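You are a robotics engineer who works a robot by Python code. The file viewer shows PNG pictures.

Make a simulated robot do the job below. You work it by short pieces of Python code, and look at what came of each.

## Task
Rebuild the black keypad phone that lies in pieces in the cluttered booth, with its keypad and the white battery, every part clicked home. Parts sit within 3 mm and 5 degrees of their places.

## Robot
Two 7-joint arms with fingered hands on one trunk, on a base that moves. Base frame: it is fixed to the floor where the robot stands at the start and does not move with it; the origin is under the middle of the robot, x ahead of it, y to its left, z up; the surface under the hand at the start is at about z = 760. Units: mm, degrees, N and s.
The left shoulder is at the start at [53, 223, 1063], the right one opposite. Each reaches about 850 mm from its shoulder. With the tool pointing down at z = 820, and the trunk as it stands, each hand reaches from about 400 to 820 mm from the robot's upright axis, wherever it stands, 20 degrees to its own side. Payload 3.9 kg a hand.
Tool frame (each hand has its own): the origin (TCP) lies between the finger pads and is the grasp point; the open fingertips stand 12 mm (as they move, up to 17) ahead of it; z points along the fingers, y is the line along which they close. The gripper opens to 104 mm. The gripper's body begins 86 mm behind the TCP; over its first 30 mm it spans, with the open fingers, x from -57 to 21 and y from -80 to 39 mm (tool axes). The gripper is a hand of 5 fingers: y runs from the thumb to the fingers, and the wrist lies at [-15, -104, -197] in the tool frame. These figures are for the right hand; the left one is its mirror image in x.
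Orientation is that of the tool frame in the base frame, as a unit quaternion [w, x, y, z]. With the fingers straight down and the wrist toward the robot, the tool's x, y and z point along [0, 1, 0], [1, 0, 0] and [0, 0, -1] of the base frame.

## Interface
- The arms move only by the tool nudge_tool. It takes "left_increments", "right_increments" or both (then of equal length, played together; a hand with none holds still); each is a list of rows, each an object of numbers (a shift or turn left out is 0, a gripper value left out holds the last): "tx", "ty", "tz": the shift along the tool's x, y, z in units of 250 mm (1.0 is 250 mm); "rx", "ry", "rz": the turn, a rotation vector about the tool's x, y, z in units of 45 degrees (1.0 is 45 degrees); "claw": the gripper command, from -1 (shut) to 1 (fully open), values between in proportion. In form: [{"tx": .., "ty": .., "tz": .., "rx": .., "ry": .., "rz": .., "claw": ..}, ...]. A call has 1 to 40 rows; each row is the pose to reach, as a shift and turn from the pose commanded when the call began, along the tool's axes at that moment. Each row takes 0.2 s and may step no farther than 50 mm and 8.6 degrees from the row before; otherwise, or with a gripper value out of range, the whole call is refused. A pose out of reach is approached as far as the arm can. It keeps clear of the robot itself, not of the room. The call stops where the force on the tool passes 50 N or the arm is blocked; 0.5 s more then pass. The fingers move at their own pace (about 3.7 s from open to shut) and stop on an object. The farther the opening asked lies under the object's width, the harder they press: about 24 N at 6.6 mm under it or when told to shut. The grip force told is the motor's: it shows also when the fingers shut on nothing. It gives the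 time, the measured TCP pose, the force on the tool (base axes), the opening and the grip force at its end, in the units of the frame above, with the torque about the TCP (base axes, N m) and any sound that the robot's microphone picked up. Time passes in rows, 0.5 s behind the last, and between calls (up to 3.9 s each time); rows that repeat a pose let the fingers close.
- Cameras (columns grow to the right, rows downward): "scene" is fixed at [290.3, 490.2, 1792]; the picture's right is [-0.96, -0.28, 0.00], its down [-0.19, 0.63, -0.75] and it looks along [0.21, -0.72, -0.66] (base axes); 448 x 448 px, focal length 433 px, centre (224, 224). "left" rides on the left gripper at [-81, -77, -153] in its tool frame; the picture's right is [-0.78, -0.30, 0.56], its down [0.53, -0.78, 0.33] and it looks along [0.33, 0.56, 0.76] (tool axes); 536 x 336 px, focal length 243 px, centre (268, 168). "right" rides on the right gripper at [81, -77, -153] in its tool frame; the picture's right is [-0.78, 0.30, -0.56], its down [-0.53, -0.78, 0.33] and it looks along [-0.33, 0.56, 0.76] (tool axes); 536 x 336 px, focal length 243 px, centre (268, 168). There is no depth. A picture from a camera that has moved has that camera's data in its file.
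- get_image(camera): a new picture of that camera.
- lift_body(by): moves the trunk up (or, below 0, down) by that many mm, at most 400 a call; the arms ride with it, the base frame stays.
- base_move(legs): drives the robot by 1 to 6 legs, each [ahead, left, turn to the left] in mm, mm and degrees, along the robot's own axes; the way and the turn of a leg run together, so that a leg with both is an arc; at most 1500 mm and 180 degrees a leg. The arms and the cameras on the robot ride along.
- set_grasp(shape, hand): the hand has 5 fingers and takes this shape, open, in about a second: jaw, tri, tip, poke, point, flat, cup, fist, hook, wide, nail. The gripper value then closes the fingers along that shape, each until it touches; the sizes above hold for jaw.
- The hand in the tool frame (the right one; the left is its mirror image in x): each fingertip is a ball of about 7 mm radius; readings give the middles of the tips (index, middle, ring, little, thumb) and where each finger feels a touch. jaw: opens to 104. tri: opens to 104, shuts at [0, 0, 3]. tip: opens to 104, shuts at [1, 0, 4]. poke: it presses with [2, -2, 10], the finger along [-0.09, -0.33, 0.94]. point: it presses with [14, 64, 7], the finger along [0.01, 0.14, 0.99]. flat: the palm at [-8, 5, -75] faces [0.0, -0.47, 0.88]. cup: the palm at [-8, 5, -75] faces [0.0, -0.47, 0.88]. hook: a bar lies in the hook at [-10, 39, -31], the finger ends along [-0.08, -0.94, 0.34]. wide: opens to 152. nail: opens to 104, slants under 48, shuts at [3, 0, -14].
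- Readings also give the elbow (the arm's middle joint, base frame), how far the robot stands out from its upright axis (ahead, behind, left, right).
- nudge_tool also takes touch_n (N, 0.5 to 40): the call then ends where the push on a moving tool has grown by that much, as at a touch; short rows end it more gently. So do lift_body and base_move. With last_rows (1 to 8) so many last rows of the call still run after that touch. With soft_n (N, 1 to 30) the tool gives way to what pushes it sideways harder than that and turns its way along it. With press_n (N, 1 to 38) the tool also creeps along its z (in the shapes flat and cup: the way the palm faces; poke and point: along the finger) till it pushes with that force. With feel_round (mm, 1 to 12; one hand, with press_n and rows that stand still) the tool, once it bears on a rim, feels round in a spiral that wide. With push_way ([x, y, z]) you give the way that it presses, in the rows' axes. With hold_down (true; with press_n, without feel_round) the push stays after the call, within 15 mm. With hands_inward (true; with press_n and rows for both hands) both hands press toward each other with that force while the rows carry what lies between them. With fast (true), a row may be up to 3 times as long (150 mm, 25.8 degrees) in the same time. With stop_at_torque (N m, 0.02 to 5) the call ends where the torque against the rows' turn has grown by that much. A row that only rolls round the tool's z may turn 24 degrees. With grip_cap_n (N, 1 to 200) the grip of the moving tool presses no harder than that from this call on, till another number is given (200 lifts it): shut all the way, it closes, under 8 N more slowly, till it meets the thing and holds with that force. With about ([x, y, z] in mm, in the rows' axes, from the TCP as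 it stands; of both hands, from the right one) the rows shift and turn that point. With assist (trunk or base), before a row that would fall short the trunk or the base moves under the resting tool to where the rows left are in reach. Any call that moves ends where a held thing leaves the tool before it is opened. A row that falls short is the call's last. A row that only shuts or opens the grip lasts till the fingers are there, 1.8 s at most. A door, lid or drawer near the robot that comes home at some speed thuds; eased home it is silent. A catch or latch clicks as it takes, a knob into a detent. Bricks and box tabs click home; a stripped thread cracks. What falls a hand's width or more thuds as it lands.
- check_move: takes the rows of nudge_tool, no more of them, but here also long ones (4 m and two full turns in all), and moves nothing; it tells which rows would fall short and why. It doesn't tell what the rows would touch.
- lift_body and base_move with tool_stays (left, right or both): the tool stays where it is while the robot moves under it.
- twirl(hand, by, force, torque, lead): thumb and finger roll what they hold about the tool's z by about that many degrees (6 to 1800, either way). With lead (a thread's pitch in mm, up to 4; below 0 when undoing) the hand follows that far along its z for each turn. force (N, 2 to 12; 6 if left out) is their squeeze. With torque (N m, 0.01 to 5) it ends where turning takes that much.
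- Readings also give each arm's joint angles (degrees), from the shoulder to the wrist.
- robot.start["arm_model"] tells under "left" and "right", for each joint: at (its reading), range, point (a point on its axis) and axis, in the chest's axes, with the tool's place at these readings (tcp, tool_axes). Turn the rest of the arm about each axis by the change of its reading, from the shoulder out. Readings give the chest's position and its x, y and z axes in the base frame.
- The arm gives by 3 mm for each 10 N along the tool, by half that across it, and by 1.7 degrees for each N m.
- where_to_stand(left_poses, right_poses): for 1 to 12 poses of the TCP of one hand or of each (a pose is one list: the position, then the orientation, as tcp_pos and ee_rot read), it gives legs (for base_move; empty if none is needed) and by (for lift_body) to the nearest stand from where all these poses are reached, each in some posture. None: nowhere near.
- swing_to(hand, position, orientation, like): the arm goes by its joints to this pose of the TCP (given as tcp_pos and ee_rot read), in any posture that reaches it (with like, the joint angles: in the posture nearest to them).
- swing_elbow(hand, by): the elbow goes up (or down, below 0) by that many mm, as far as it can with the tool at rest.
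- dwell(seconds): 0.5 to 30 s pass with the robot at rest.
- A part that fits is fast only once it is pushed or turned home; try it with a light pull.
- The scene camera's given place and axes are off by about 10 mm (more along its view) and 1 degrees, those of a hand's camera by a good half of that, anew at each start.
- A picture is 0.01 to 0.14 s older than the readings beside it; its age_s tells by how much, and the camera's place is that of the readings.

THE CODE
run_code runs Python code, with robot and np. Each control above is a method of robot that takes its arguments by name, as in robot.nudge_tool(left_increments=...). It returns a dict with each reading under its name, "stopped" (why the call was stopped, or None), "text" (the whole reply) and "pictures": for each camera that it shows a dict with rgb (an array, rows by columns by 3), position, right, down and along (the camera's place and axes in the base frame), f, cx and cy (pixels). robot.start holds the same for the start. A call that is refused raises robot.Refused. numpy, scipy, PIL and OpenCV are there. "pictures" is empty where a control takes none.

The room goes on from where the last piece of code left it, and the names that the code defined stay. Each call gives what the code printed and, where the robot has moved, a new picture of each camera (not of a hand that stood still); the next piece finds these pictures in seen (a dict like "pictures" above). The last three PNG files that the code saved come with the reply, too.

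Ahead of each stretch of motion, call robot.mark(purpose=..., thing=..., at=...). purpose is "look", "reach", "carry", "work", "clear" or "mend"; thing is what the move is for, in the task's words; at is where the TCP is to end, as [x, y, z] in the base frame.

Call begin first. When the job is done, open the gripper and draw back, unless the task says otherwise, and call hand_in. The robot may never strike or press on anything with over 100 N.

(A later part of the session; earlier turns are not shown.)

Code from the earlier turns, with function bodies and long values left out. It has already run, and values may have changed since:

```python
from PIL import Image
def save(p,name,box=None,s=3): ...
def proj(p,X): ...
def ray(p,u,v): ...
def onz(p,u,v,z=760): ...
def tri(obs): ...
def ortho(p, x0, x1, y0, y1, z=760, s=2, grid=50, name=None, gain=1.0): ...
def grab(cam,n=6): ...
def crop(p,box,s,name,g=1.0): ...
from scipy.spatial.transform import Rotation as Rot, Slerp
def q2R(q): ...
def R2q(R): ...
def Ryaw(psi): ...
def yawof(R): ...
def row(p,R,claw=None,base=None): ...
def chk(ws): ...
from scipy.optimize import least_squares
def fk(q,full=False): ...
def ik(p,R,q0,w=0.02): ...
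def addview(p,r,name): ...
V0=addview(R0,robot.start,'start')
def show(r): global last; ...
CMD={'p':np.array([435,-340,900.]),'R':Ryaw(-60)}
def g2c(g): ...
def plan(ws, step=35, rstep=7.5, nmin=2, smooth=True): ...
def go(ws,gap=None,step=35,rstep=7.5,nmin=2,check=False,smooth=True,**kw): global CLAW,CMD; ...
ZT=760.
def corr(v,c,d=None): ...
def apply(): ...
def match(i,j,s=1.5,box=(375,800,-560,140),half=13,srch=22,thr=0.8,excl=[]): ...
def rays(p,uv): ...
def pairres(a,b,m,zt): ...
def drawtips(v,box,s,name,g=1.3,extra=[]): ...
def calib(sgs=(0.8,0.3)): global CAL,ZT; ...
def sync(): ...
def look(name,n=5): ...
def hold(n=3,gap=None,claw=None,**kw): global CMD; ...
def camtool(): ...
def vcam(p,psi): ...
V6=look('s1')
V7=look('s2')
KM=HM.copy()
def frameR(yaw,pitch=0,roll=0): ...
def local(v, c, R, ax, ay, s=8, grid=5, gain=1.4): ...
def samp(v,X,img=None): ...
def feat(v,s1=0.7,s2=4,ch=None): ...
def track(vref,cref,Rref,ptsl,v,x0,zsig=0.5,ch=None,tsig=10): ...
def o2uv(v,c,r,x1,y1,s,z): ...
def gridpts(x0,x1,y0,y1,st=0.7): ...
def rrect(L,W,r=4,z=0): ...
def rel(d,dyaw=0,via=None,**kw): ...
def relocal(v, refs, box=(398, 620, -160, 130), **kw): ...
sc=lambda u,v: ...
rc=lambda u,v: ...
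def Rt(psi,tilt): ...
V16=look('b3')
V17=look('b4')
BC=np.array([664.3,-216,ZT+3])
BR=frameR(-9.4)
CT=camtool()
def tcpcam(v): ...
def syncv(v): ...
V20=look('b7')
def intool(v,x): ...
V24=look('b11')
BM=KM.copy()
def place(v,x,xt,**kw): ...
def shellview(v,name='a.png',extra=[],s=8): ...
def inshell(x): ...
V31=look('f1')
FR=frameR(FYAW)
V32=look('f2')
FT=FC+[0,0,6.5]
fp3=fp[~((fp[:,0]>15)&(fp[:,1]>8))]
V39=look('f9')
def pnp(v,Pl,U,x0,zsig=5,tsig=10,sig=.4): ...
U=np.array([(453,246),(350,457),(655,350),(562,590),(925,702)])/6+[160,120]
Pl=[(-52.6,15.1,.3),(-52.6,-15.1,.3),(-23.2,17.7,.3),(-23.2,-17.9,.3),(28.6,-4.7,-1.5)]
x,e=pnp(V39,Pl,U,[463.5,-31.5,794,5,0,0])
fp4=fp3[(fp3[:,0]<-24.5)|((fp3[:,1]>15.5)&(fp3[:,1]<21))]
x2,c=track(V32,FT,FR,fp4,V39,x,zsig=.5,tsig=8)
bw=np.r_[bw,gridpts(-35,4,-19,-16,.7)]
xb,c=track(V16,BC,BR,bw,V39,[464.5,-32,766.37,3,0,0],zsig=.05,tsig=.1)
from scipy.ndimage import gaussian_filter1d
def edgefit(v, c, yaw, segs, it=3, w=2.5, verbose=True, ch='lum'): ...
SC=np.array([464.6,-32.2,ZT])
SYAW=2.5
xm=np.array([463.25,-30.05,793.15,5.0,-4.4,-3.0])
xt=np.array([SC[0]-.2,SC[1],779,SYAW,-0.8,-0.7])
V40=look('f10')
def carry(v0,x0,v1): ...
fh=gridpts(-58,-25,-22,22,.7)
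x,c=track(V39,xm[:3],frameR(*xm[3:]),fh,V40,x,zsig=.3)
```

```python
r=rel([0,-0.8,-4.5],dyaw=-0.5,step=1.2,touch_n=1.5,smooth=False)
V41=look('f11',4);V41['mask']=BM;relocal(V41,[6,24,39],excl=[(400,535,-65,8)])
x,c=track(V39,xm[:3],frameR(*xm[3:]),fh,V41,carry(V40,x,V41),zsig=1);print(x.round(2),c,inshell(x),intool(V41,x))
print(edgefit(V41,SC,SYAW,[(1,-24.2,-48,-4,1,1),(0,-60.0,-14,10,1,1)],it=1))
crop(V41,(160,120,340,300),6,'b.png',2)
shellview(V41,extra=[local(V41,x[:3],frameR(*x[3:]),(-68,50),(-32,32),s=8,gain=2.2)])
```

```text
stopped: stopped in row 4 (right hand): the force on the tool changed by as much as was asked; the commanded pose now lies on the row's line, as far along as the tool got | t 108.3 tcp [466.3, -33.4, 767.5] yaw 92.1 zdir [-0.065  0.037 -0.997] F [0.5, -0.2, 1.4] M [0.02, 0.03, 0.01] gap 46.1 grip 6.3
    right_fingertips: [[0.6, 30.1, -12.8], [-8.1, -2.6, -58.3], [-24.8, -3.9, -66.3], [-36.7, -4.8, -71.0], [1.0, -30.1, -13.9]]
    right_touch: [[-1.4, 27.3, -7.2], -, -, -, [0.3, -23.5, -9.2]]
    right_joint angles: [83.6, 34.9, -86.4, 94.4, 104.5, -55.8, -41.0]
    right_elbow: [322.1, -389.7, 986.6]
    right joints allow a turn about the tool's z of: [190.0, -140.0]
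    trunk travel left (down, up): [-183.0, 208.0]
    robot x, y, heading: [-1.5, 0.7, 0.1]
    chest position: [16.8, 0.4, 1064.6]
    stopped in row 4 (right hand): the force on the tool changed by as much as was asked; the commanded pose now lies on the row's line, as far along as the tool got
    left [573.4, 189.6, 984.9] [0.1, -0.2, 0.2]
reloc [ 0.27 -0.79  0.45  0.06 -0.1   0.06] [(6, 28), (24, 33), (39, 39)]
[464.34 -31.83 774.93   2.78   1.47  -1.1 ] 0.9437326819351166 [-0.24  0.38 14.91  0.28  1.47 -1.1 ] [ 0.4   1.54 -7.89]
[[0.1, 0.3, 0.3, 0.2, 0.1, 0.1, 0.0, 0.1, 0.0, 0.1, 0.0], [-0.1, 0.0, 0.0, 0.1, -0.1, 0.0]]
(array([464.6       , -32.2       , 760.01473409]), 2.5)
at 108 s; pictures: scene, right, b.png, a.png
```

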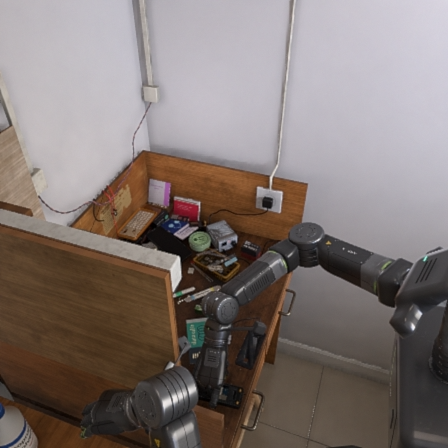

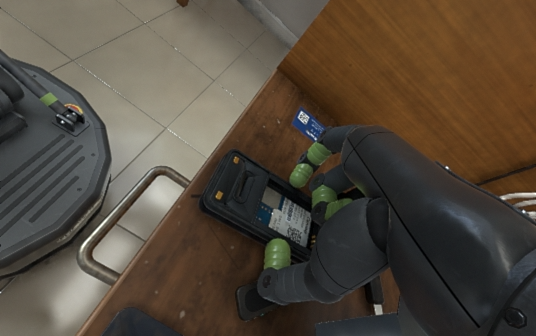

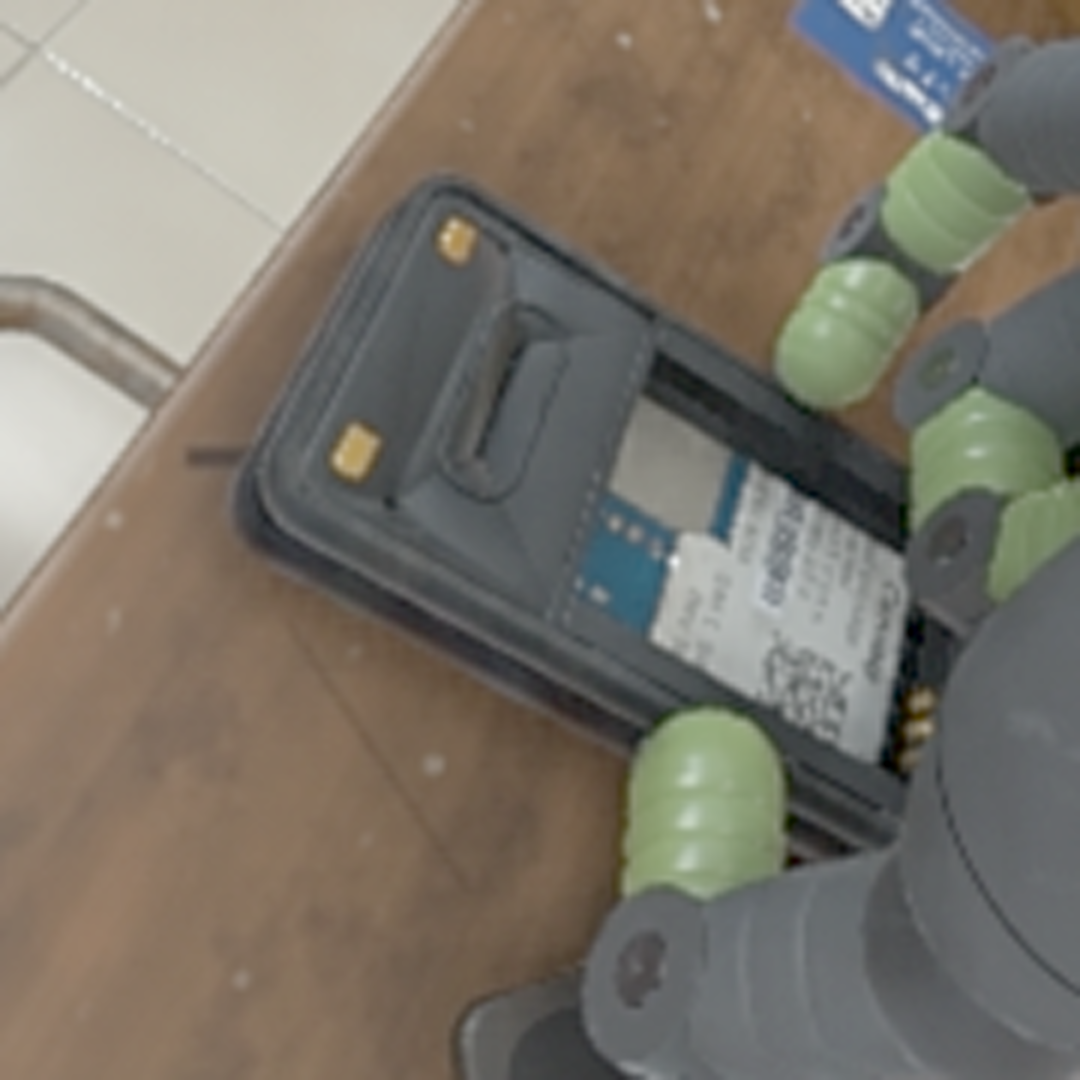

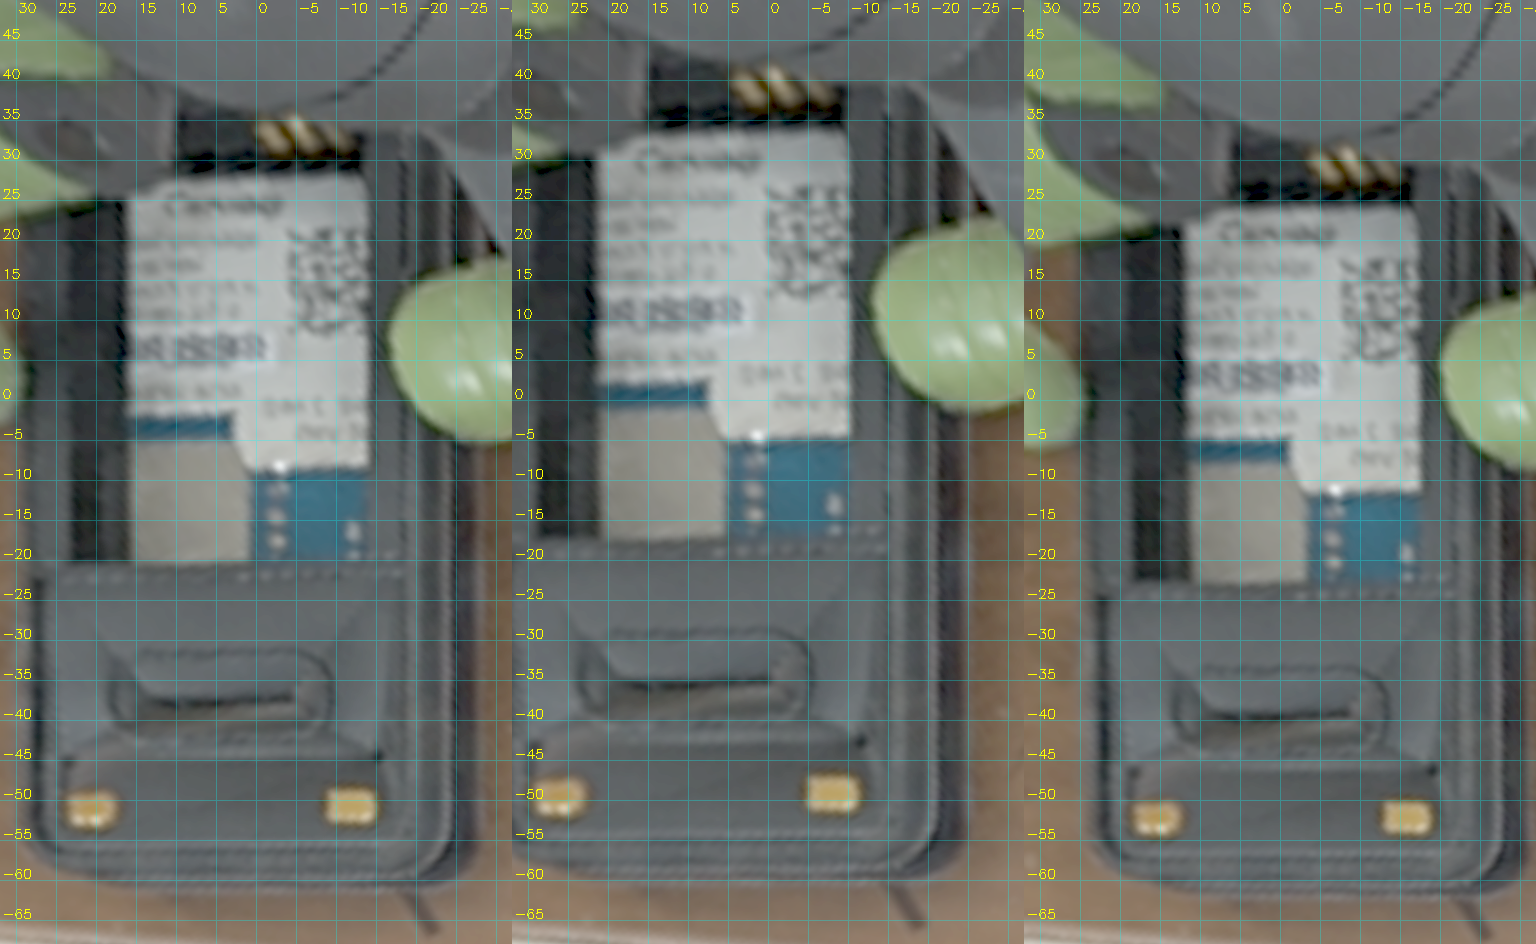

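```python
syncv(V41)
r=hold(1,gap=52)
robot.mark(purpose='work',thing='phone mid frame',at=[465,-32,768])
r=go([(CMD['p']+[0,0,5],CMD['R']),([465.3,-32,775],Rt(92.5,0.8))],step=4)
r=hold(1,gap=36)
V42=look('f12',4);V42['mask']=BM;relocal(V42,[6,24,39],excl=[(400,535,-65,8)])
x,c=track(V41,x[:3],frameR(*x[3:]),fh,V42,x,zsig=1);print(x.round(2),c,inshell(x),intool(V42,x))
print(edgefit(V42,SC,SYAW,[(1,-24.2,-48,-4,1,1),(0,-60.0,-14,10,1,1)],it=1))
crop(V42,(160,120,340,300),6,'b.png',2)
```

```text
stopped: None | t 109.4 tcp [466.3, -33.7, 767.1] yaw 92.1 zdir [-0.065  0.037 -0.997] F [-0.3, 0.3, 0.8] M [0.01, 0.0, -0.01] gap 52.5 grip 0.1
    right_mean force: [-0.09, 0.04, 0.72]
    right_fingertips: [[0.4, 32.9, -7.8], [-8.1, -2.6, -58.3], [-24.8, -3.9, -66.3], [-36.7, -4.8, -71.0], [1.3, -32.3, -12.9]]
    right_joint angles: [83.6, 34.9, -86.5, 94.4, 104.5, -55.8, -41.0]
    right_elbow: [322.1, -389.7, 986.6]
    right joints allow a turn about the tool's z of: [190.0, -140.0]
    trunk travel left (down, up): [-183.0, 208.0]
    robot x, y, heading: [-1.5, 0.7, 0.1]
    chest position: [16.9, 0.4, 1064.6]
    left [573.4, 189.6, 985.1] [0.6, -0.6, 0.8]
stopped: None | t 110.7 tcp [464.9, -31.4, 773.3] yaw 92.4 zdir [ 0.002  0.016 -1.   ] F [-0.1, -0.2, 0.4] M [0.0, -0.03, -0.02] gap 52.4 grip 0.1
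    right_fingertips: [[0.0, 32.7, -11.3], [-9.3, -4.2, -48.1], [-24.5, -6.6, -59.1], [-35.8, -8.1, -65.2], [0.0, -33.8, -12.7]]
    right_joint angles: [85.2, 35.5, -87.3, 97.9, 100.0, -54.2, -37.7]
    right_elbow: [323.6, -397.2, 991.4]
    right joints allow a turn about the tool's z of: [180.0, -150.0]
    trunk travel left (down, up): [-183.0, 208.0]
    robot x, y, heading: [-1.5, 0.7, 0.1]
    chest position: [16.9, 0.4, 1064.6]
    left [573.4, 189.6, 985.0] [-0.5, 0.1, 0.0]
stopped: None | t 112.2 tcp [464.7, -31.7, 773.2] yaw 92.4 zdir [ 0.004  0.016 -1.   ] F [0.7, -0.5, 0.0] M [0.01, -0.01, -0.02] gap 36.1 grip 0.0
    right_mean force: [-0.18, -0.07, 0.06]
    right_fingertips: [[1.3, 24.7, -13.4], [-8.6, -3.3, -46.6], [-25.1, -7.3, -55.1], [-36.6, -8.2, -61.6], [2.3, -26.1, -15.8]]
    right_joint angles: [85.1, 35.6, -87.2, 98.0, 100.0, -54.2, -37.7]
    right_elbow: [323.6, -397.2, 991.4]
    right joints allow a turn about the tool's z of: [180.0, -150.0]
    trunk travel left (down, up): [-183.0, 208.0]
    robot x, y, heading: [-1.5, 0.7, 0.1]
    chest position: [16.9, 0.4, 1064.6]
    left [573.4, 189.6, 985.0] [0.2, 0.2, 0.7]
reloc [-0.13 -0.    0.69  0.04 -0.17  0.02] [(6, 30), (24, 37), (39, 39)]
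[464.18 -32.46 774.93   3.71   1.48   2.99] 0.9453395496500652 [-0.43 -0.24 14.92  1.21  1.48  2.99] [ 0.17 -0.22 -0.69]
[[1.2, 1.2, 1.2, 1.2, 1.0, 1.1, 1.0, 0.9, 0.9, 1.0, 0.8], [-0.3, -0.3, -0.4, -0.3, -0.2, -0.2]]
(array([464.6       , -32.2       , 760.01473409]), 2.5)
at 112 s; pictures: scene, right, b.png
```

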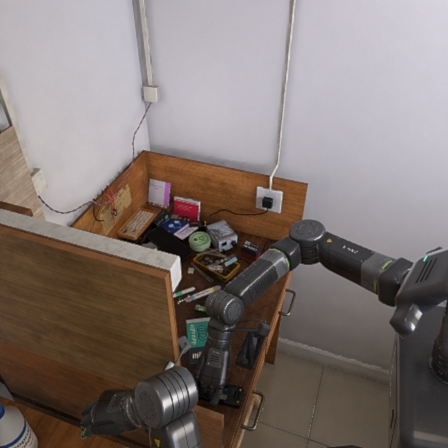

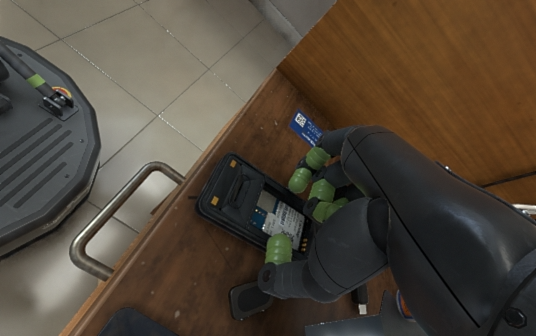

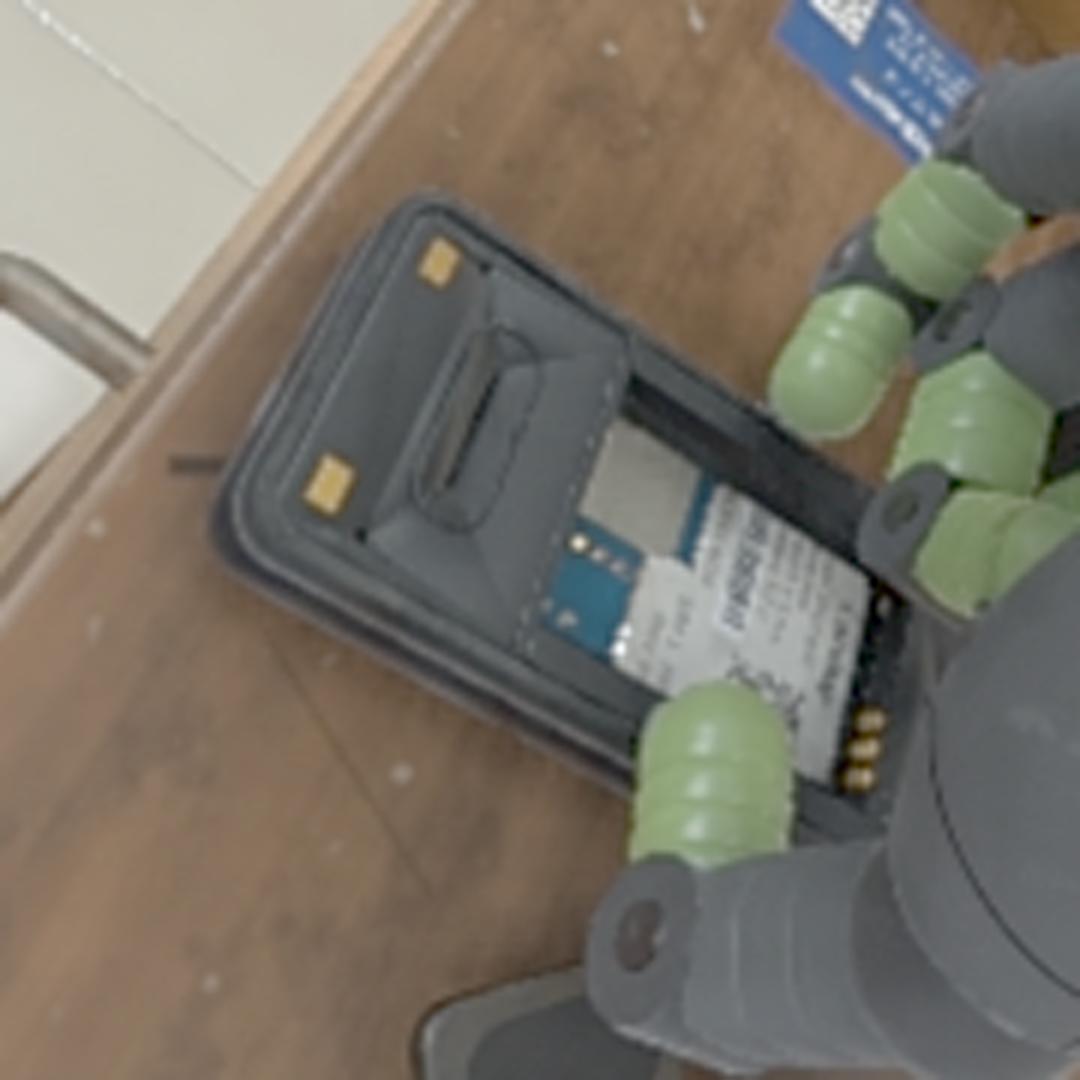

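```python
c2,y2=edgefit(V42,SC,SYAW,[(1,-24.2,-48,-4,1,1),(0,-60.0,-14,10,1,1)]);print(c2,y2)
SC,SYAW=c2,y2
x,c=track(V32,FT,FR,fp4,V42,[464.4,-32.5,775,3.3,0,0],zsig=3,tsig=.3);print(x.round(2),c,inshell(x))
U=np.array([(439,263),(330,486),(872,720),(865,748),(858,777)])/6+[160,120]
print(pnp(V42,[(-52.6,15.1,.3),(-52.6,-15.1,.3),(28.6,-4.7,-1.5),(28.6,-8.4,-1.5),(28.6,-12.1,-1.5)],U,x,tsig=.3))
Image.fromarray(np.hstack([local(V42,SC+[0,0,h],frameR(SYAW),(-68,50),(-32,32),s=8,gain=2.2) for h in (1,9,15.3)])).save('a.png')
```

```text
[[-0.1, 0.0, 0.1, 0.0, -0.1, 0.0, 0.0, 0.0, -0.1, 0.1, -0.1], [0.0, 0.1, -0.1, -0.1, 0.0, 0.0]]
[464.87802659 -32.9625498  760.01473409] 3.0354235337956625
[464.56 -31.45 774.11   2.3    0.03  -0.  ] 0.7918561198550316 [-0.24  1.53 14.09 -0.73  0.03 -0.  ]
(array([464.25595523, -33.82307681, 776.53901504,   3.33861776,
         0.3338527 ,   0.22580264]), array([-0.6,  0.9,  0.1, -0.9, -0. ,  0.3,  0.2,  0.1,  0.3, -0.3]))
at 112 s; pictures: a.png
```

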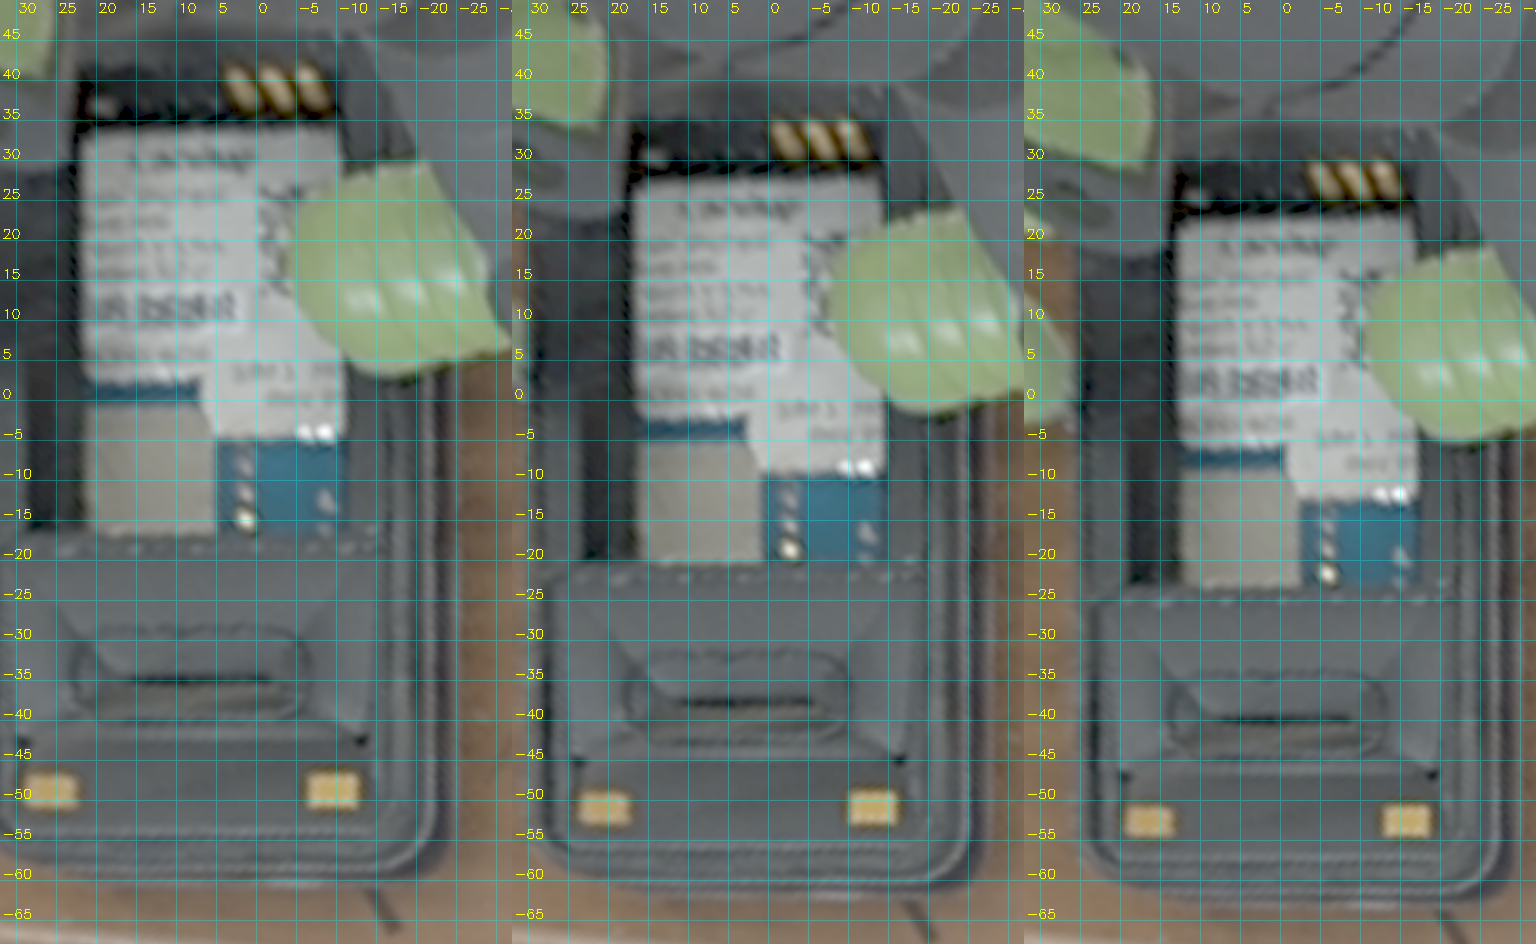

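```python
FX=np.array([SC[0],SC[1]+.3,ZT+15,SYAW,0,0])
r=rel([0.5,-0.2,-4],nmin=8,press_n=15)
V43=look('f13',4);V43['mask']=BM;relocal(V43,[6,24,39],excl=[(400,535,-65,8)])
x,c=track(V42,FX[:3],frameR(*FX[3:]),fh,V43,FX,zsig=3,tsig=3);print(x.round(2),c,inshell(x),intool(V43,x))
crop(V43,(160,120,340,300),6,'b.png',2)
```

```text
stopped: None | t 114.3 tcp [465.2, -31.2, 768.8] yaw 92.3 zdir [ 0.008  0.018 -1.   ] F [-3.3, -2.2, 17.5] M [-0.1, 0.01, -0.04] gap 35.8 grip 0.0
    right_fingertips: [[1.3, 24.7, -13.4], [-8.6, -3.3, -46.6], [-25.1, -7.3, -55.1], [-36.6, -8.2, -61.6], [2.3, -26.1, -15.8]]
    right_touch: [[5.3, 20.4, -7.9], -, -, -, [-0.2, -26.4, -8.2]]
    right_joint angles: [84.2, 35.3, -87.1, 97.2, 99.6, -53.8, -38.4]
    right_elbow: [323.0, -398.8, 990.6]
    right joints allow a turn about the tool's z of: [180.0, -150.0]
    trunk travel left (down, up): [-183.0, 208.0]
    robot x, y, heading: [-1.5, 0.7, 0.1]
    chest position: [15.2, 0.1, 1065.6]
    heard: snap
    left [572.7, 188.9, 986.2] [0.1, -0.2, 0.1]
reloc [-0.34 -0.8  -0.75  0.15 -0.11  0.19] [(6, 31), (24, 35), (39, 37)]
[465.16 -32.5  773.82   3.14  -0.03  -0.3 ] 0.9349436511000494 [ 0.31  0.44 13.8   0.11 -0.03 -0.3 ] [-0.44 -0.93 -5.39]
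at 114 s; pictures: scene, right, b.png
```

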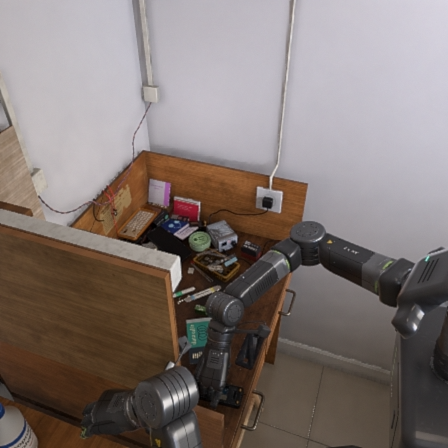

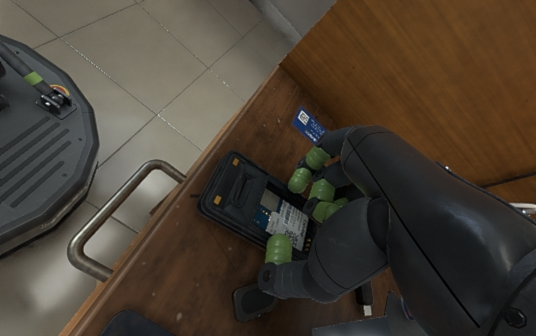

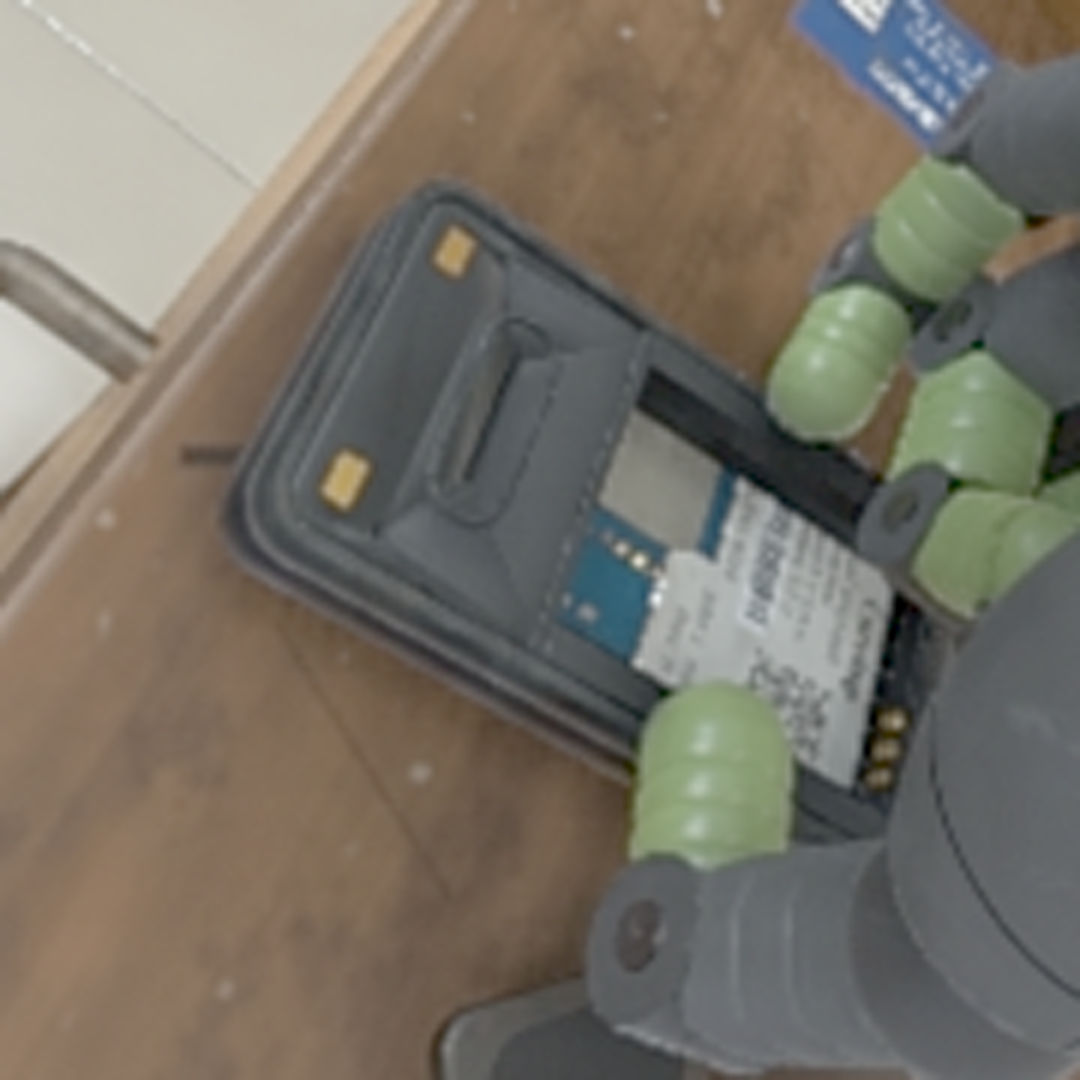

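```python
FX=x.copy()
pk=[]
for ob in [[(V0,*rc(532,455)),(V31,195/3,241/3),(V32,51.5,33)],[(V0,*rc(745,485)),(V31,209/3,430/3),(V16,316/3,124/3)],[(V0,*rc(1133,565)),(V31,251/3,999/3),(V16,305/3,566/3)],[(V0,*rc(1085,553)),(V31,245/3,918/3),(V16,306/3,496/3)]]:
    X,e=tri(ob);pk.append(X);print(X.round(1),e)
Image.fromarray(np.hstack([ortho(v,440,560,-250,-140,z=ZT+5,s=6,grid=10,gain=1.2) for v in (V0,V16,V17)])).save('a.png')
tc=dict(position=CT[0],right=CT[1][:,0],down=CT[1][:,1],along=CT[1][:,2],f=243.3,cx=268,cy=168)
def onx(u,v,x):
    d=ray(tc,u,v);return (tc['position']+d*(x-tc['position'][0])/d[0]).round()
for nm,u,v in [('thumb IP',270,285),('thumb mid',298,284),('thumb MCP',335,265),('index DIP',306,158),('index PIP',330,135)]: print(nm,[onx(u,v,xx) for xx in (0,8)])
crop(V20,(230,110,420,330),5,'b.png',1.6)
for a in (-84,-70):
    go([([465,-32,820],92),([480,-110,830],10),([495,-185,830],a),([495,-190,752],a)],check=True,step=100,rstep=20)
```

```text
[485.6 -97.2 804. ] [array([0.1, 0.1]), array([ 0.5, -0.2]), array([-0.2, -0. ])]
[ 504.  -137.3  806.7] [array([-0., -0.]), array([0. , 0.2]), array([-0.1, -0.1])]
[ 547.  -231.1  789. ] [array([-0.4, -0.2]), array([-0.2,  1.7]), array([-0.4,  0. ])]
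[ 541.  -217.8  792.9] [array([-0.1, -0.1]), array([-0.2,  0.2]), array([0. , 0.1])]
thumb IP [array([  0., -51., -14.]), array([  8., -53., -26.])]
thumb mid [array([  0., -49., -39.]), array([  8., -52., -49.])]
thumb MCP [array([  0., -39., -63.]), array([  8., -43., -71.])]
index DIP [array([  0.,  56., -11.]), array([  8.,  44., -23.])]
index PIP [array([  0.,  70., -35.]), array([  8.,  56., -45.])]
12 every row is in reach
right fingertips at the last pose, as now bent (base frame): [[500.0, -216.0, 758.0], [486.0, -188.0, 791.0], [470.0, -187.0, 799.0], [457.0, -187.0, 806.0], [495.0, -165.0, 759.0]]
11 every row is in reach
right fingertips at the last pose, as now bent (base frame): [[506.0, -214.0, 758.0], [485.0, -190.0, 791.0], [469.0, -193.0, 799.0], [458.0, -196.0, 806.0], [488.0, -166.0, 759.0]]
at 114 s; pictures: scene, a.png, b.png
```

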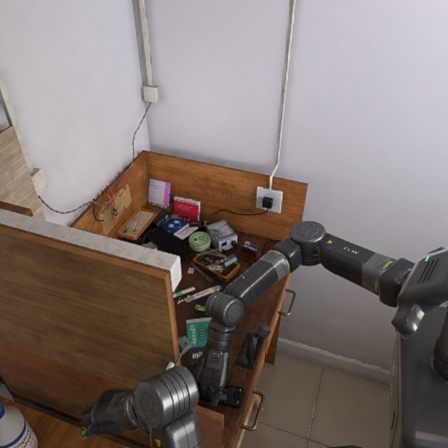

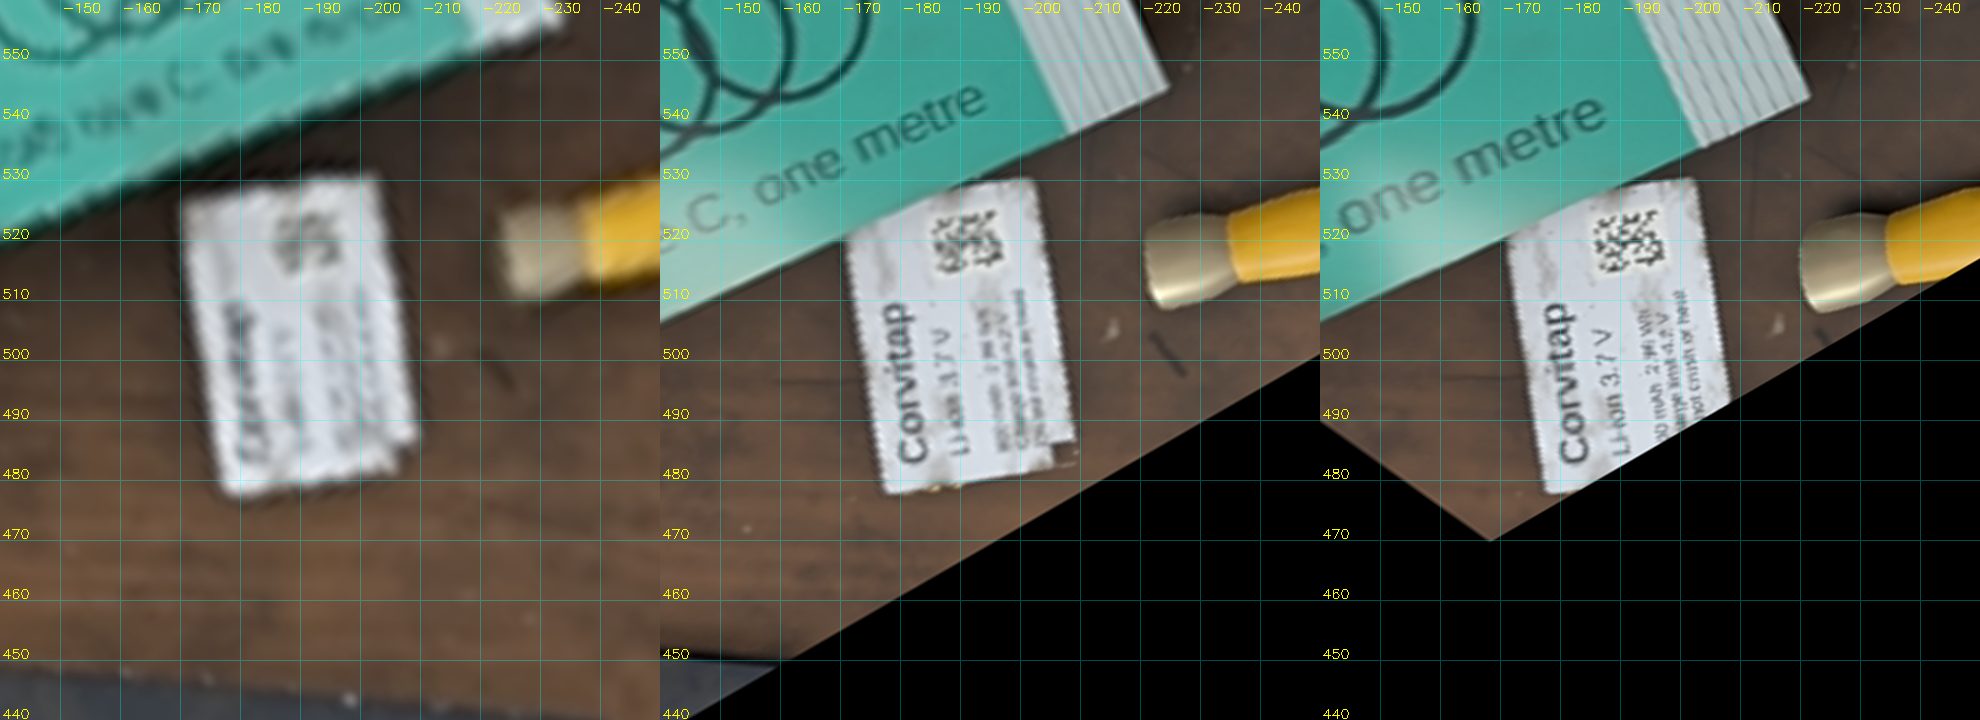

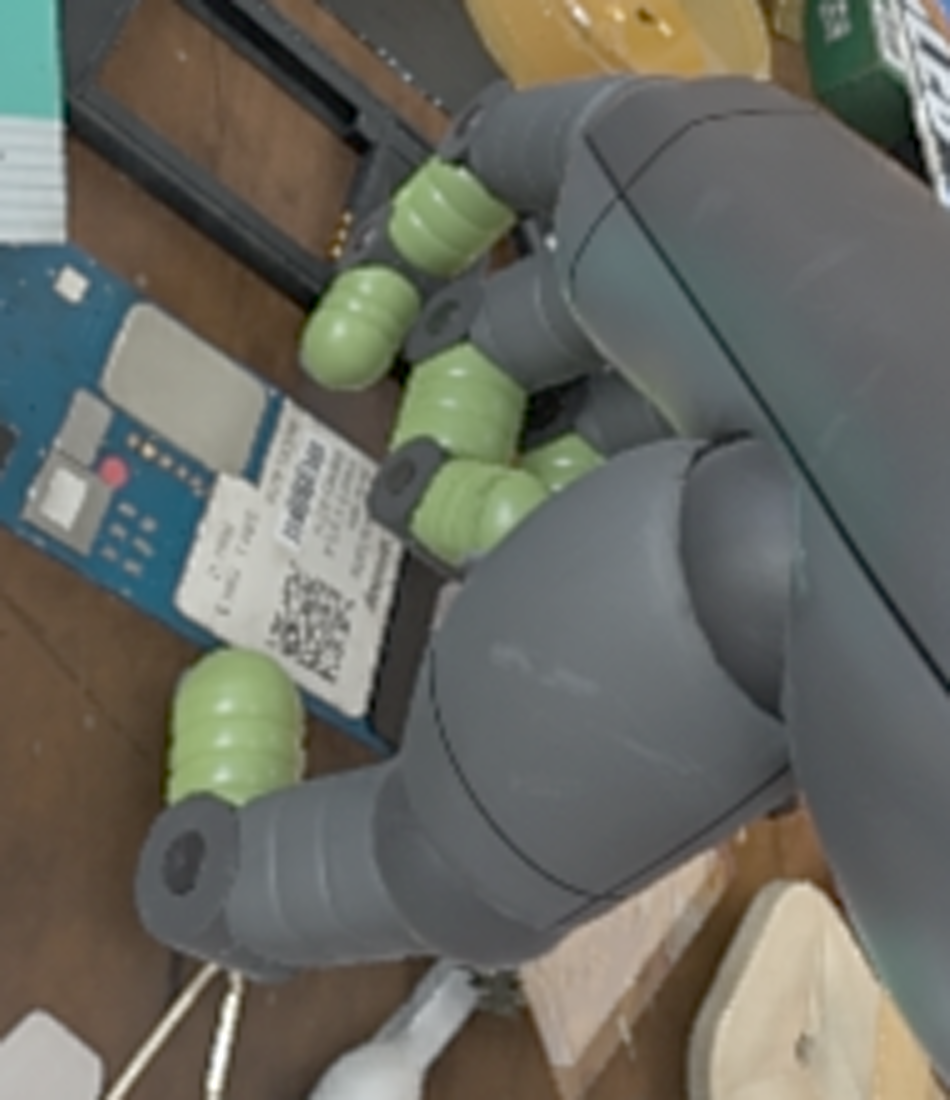

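```python
robot.mark(purpose='reach',thing='white battery',at=[489,-192,754])
syncv(V43);CMD['p'][2]-=3
r=go([(CMD['p']+[0,0,22],92.4),([462,-55,822],70),([466,-150,828],-30),([484,-192,818],-81.7),([488,-192,790],Rt(-81.7,.8))],gap=39,step=14,rstep=8)
V44=look('t1');V44['mask']=KM;relocal(V44,[0,1,16],box=(395,700,-400,-60))
print(tcpcam(V44)[0])
crop(V44,(0,0,536,336),3,'a.png',1.3)
ortho(V44,385,560,-270,-100,z=ZT+5,s=6,grid=10,gain=1.4,name='b.png');
```

```text
stopped: None | t 120.2 tcp [488.3, -193.9, 785.1] yaw -81.7 zdir [ 0.003 -0.02  -1.   ] F [0.1, -0.5, 0.1] M [0.01, 0.0, 0.0] gap 40.5 grip 0.0
    right_fingertips: [[1.1, 26.9, -14.6], [-8.6, -3.3, -46.6], [-25.1, -7.3, -55.1], [-36.6, -8.2, -61.6], [1.4, -28.7, -15.0]]
    right_joint angles: [105.1, 27.1, -111.9, 101.7, 75.8, -105.0, 155.9]
    right_elbow: [354.3, -357.5, 1082.1]
    right joints allow a turn about the tool's z of: [20.0, -120.0]
    trunk travel left (down, up): [-183.0, 208.0]
    robot x, y, heading: [-1.5, 0.7, 0.1]
    chest position: [18.0, 0.3, 1064.7]
    left [574.1, 189.1, 986.5] [0.1, -0.8, -0.3]
reloc [-0.29  0.12  0.95  0.03 -0.12  0.06] [(0, 44), (1, 51), (16, 11)]
[ 486.09495659 -192.89785097  785.04498046]
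at 120 s; pictures: scene, right, a.png, b.png
```

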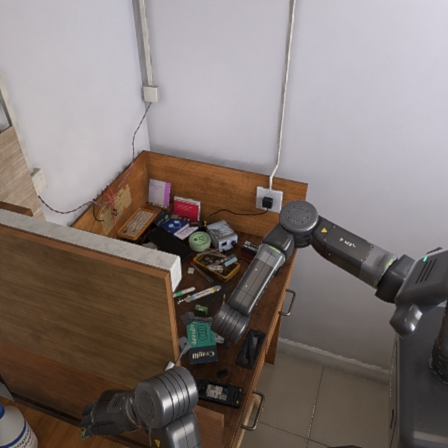

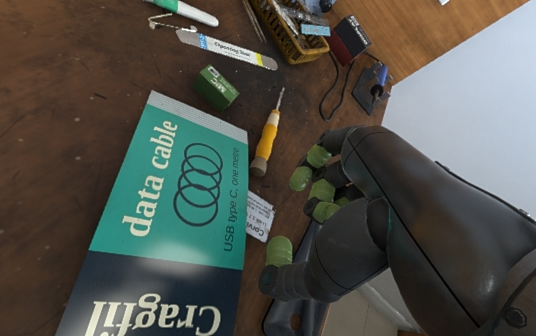

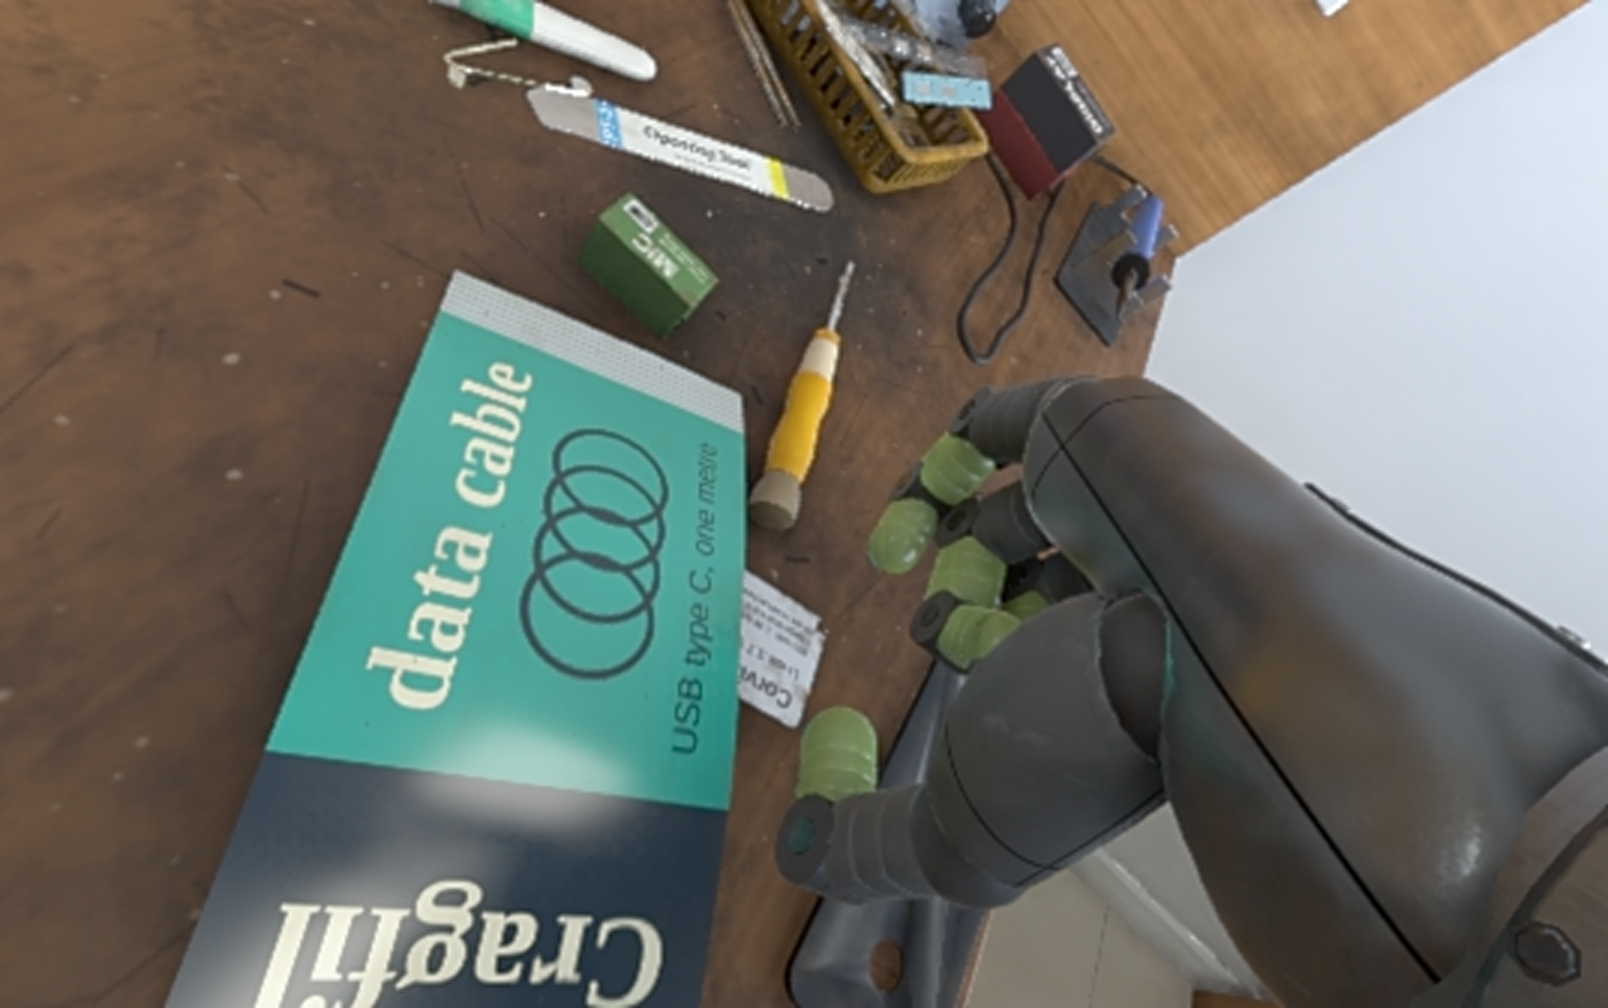

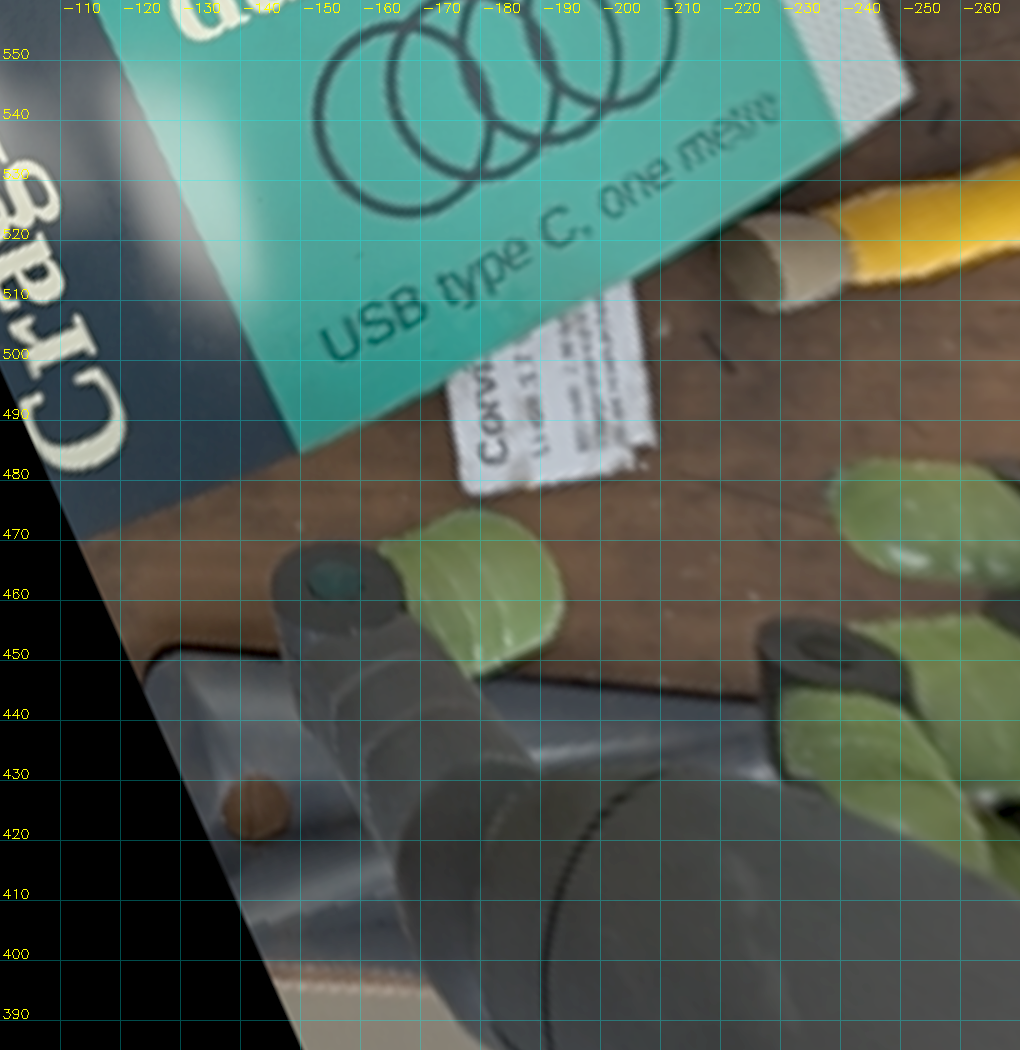

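```python
syncv(V44)
Rb=Rt(-81.7,.5)
r=go([([489.5,-191.8,770],Rb),([489.5,-191.8,754.5],Rb)],step=6,touch_n=2)
r=hold(1,claw=-1,grip_cap_n=4)
robot.mark(purpose='work',thing='white battery',at=[474.5,-194,755])
r=rel([-15,-2.2,0.3],step=5)
V45=look('t2',3);V45['mask']=KM;relocal(V45,[44,1],box=(395,700,-400,-60),excl=[(455,535,-215,-165)])
TC=np.array([504.5,-189.7,ZT+5]);TR=frameR(188.3)
tp=gridpts(-19,22,-14.5,14.5,.6)
tp1=tp[(tp[:,0]>-8)&~((tp[:,1]<-8)&(tp[:,0]>5))]
x,c=track(V16,TC,TR,tp1,V45,[489.7,-191.9,765,188.3,0,0],zsig=.3,tsig=1);print(x.round(2),c,tcpcam(V45)[0],intool(V45,x))
Image.fromarray(np.hstack([local(V16,TC,TR,(-35,35),(-30,30),s=8,gain=1.),local(V45,x[:3],frameR(*x[3:]),(-35,35),(-30,30),s=8,gain=1.)])).save('a.png')
```

```text
stopped: None | t 122.0 tcp [490.7, -191.9, 755.1] yaw -81.7 zdir [ 0.001 -0.01  -1.   ] F [-0.1, -0.5, 1.0] M [0.0, 0.0, 0.01] gap 40.5 grip 0.0
    right_fingertips: [[1.1, 26.9, -14.6], [-8.6, -3.3, -46.6], [-25.1, -7.3, -55.1], [-36.6, -8.2, -61.6], [1.4, -28.7, -15.0]]
    right_joint angles: [101.4, 26.0, -112.9, 99.1, 73.1, -102.6, 156.1]
    right_elbow: [356.5, -349.1, 1066.2]
    right joints allow a turn about the tool's z of: [20.0, -120.0]
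    trunk travel left (down, up): [-183.0, 208.0]
    robot x, y, heading: [-1.5, 0.7, 0.1]
    chest position: [18.1, 0.3, 1064.8]
    left [574.1, 189.0, 987.0] [-0.1, -0.5, 0.0]
stopped: None | t 123.3 tcp [492.0, -190.4, 756.0] yaw -81.7 zdir [ 0.003 -0.01  -1.   ] F [1.2, 0.3, 2.0] M [0.01, 0.0, -0.01] gap 28.7 grip 4.0
    right_mean force: [0.11, -0.11, 0.66]
    right_fingertips: [[2.0, 21.0, -13.1], [-8.5, -4.1, -51.3], [-24.8, -6.2, -58.7], [-36.3, -8.4, -64.8], [2.6, -22.5, -15.4]]
    right_touch: [[0.0, 15.9, -8.8], -, -, -, [-1.4, -17.7, -8.8]]
    right_joint angles: [101.5, 26.1, -112.8, 99.2, 73.1, -102.6, 156.1]
    right_elbow: [356.5, -349.1, 1066.2]
    right joints allow a turn about the tool's z of: [20.0, -120.0]
    trunk travel left (down, up): [-183.0, 208.0]
    robot x, y, heading: [-1.5, 0.7, 0.1]
    chest position: [17.8, 0.4, 1064.9]
    left [574.0, 189.1, 987.0] [0.9, -0.1, 0.0]
stopped: None | t 124.7 tcp [475.2, -194.6, 755.1] yaw -81.7 zdir [ 0.003 -0.01  -1.   ] F [0.6, 0.2, 0.4] M [0.0, 0.0, 0.02] gap 28.4 grip 3.8
    right_fingertips: [[2.0, 21.0, -13.1], [-9.1, -3.6, -54.3], [-24.8, -6.9, -62.6], [-36.0, -7.0, -67.2], [2.6, -22.5, -15.4]]
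    right_touch: [[0.3, 15.3, -8.9], -, -, -, [-0.9, -18.2, -7.9]]
    right_joint angles: [101.4, 27.4, -112.7, 103.0, 73.1, -103.5, 158.5]
    right_elbow: [354.2, -359.0, 1067.0]
    right joints allow a turn about the tool's z of: [20.0, -120.0]
    trunk travel left (down, up): [-183.0, 208.0]
    robot x, y, heading: [-1.5, 0.7, 0.1]
    chest position: [17.9, 0.2, 1064.9]
    left [572.7, 189.8, 986.8] [0.1, -0.8, 0.2]
reloc [ 1.26  0.74  0.23 -0.1   0.03  0.  ] [(44, 55), (1, 41)]
[ 489.2  -190.61  764.99  187.21   -0.18    0.28] 0.909798839426882 [ 474.44223749 -193.43061469  755.36006331] [15.01 -0.6  -9.63]
at 125 s; pictures: scene, right, a.png
```

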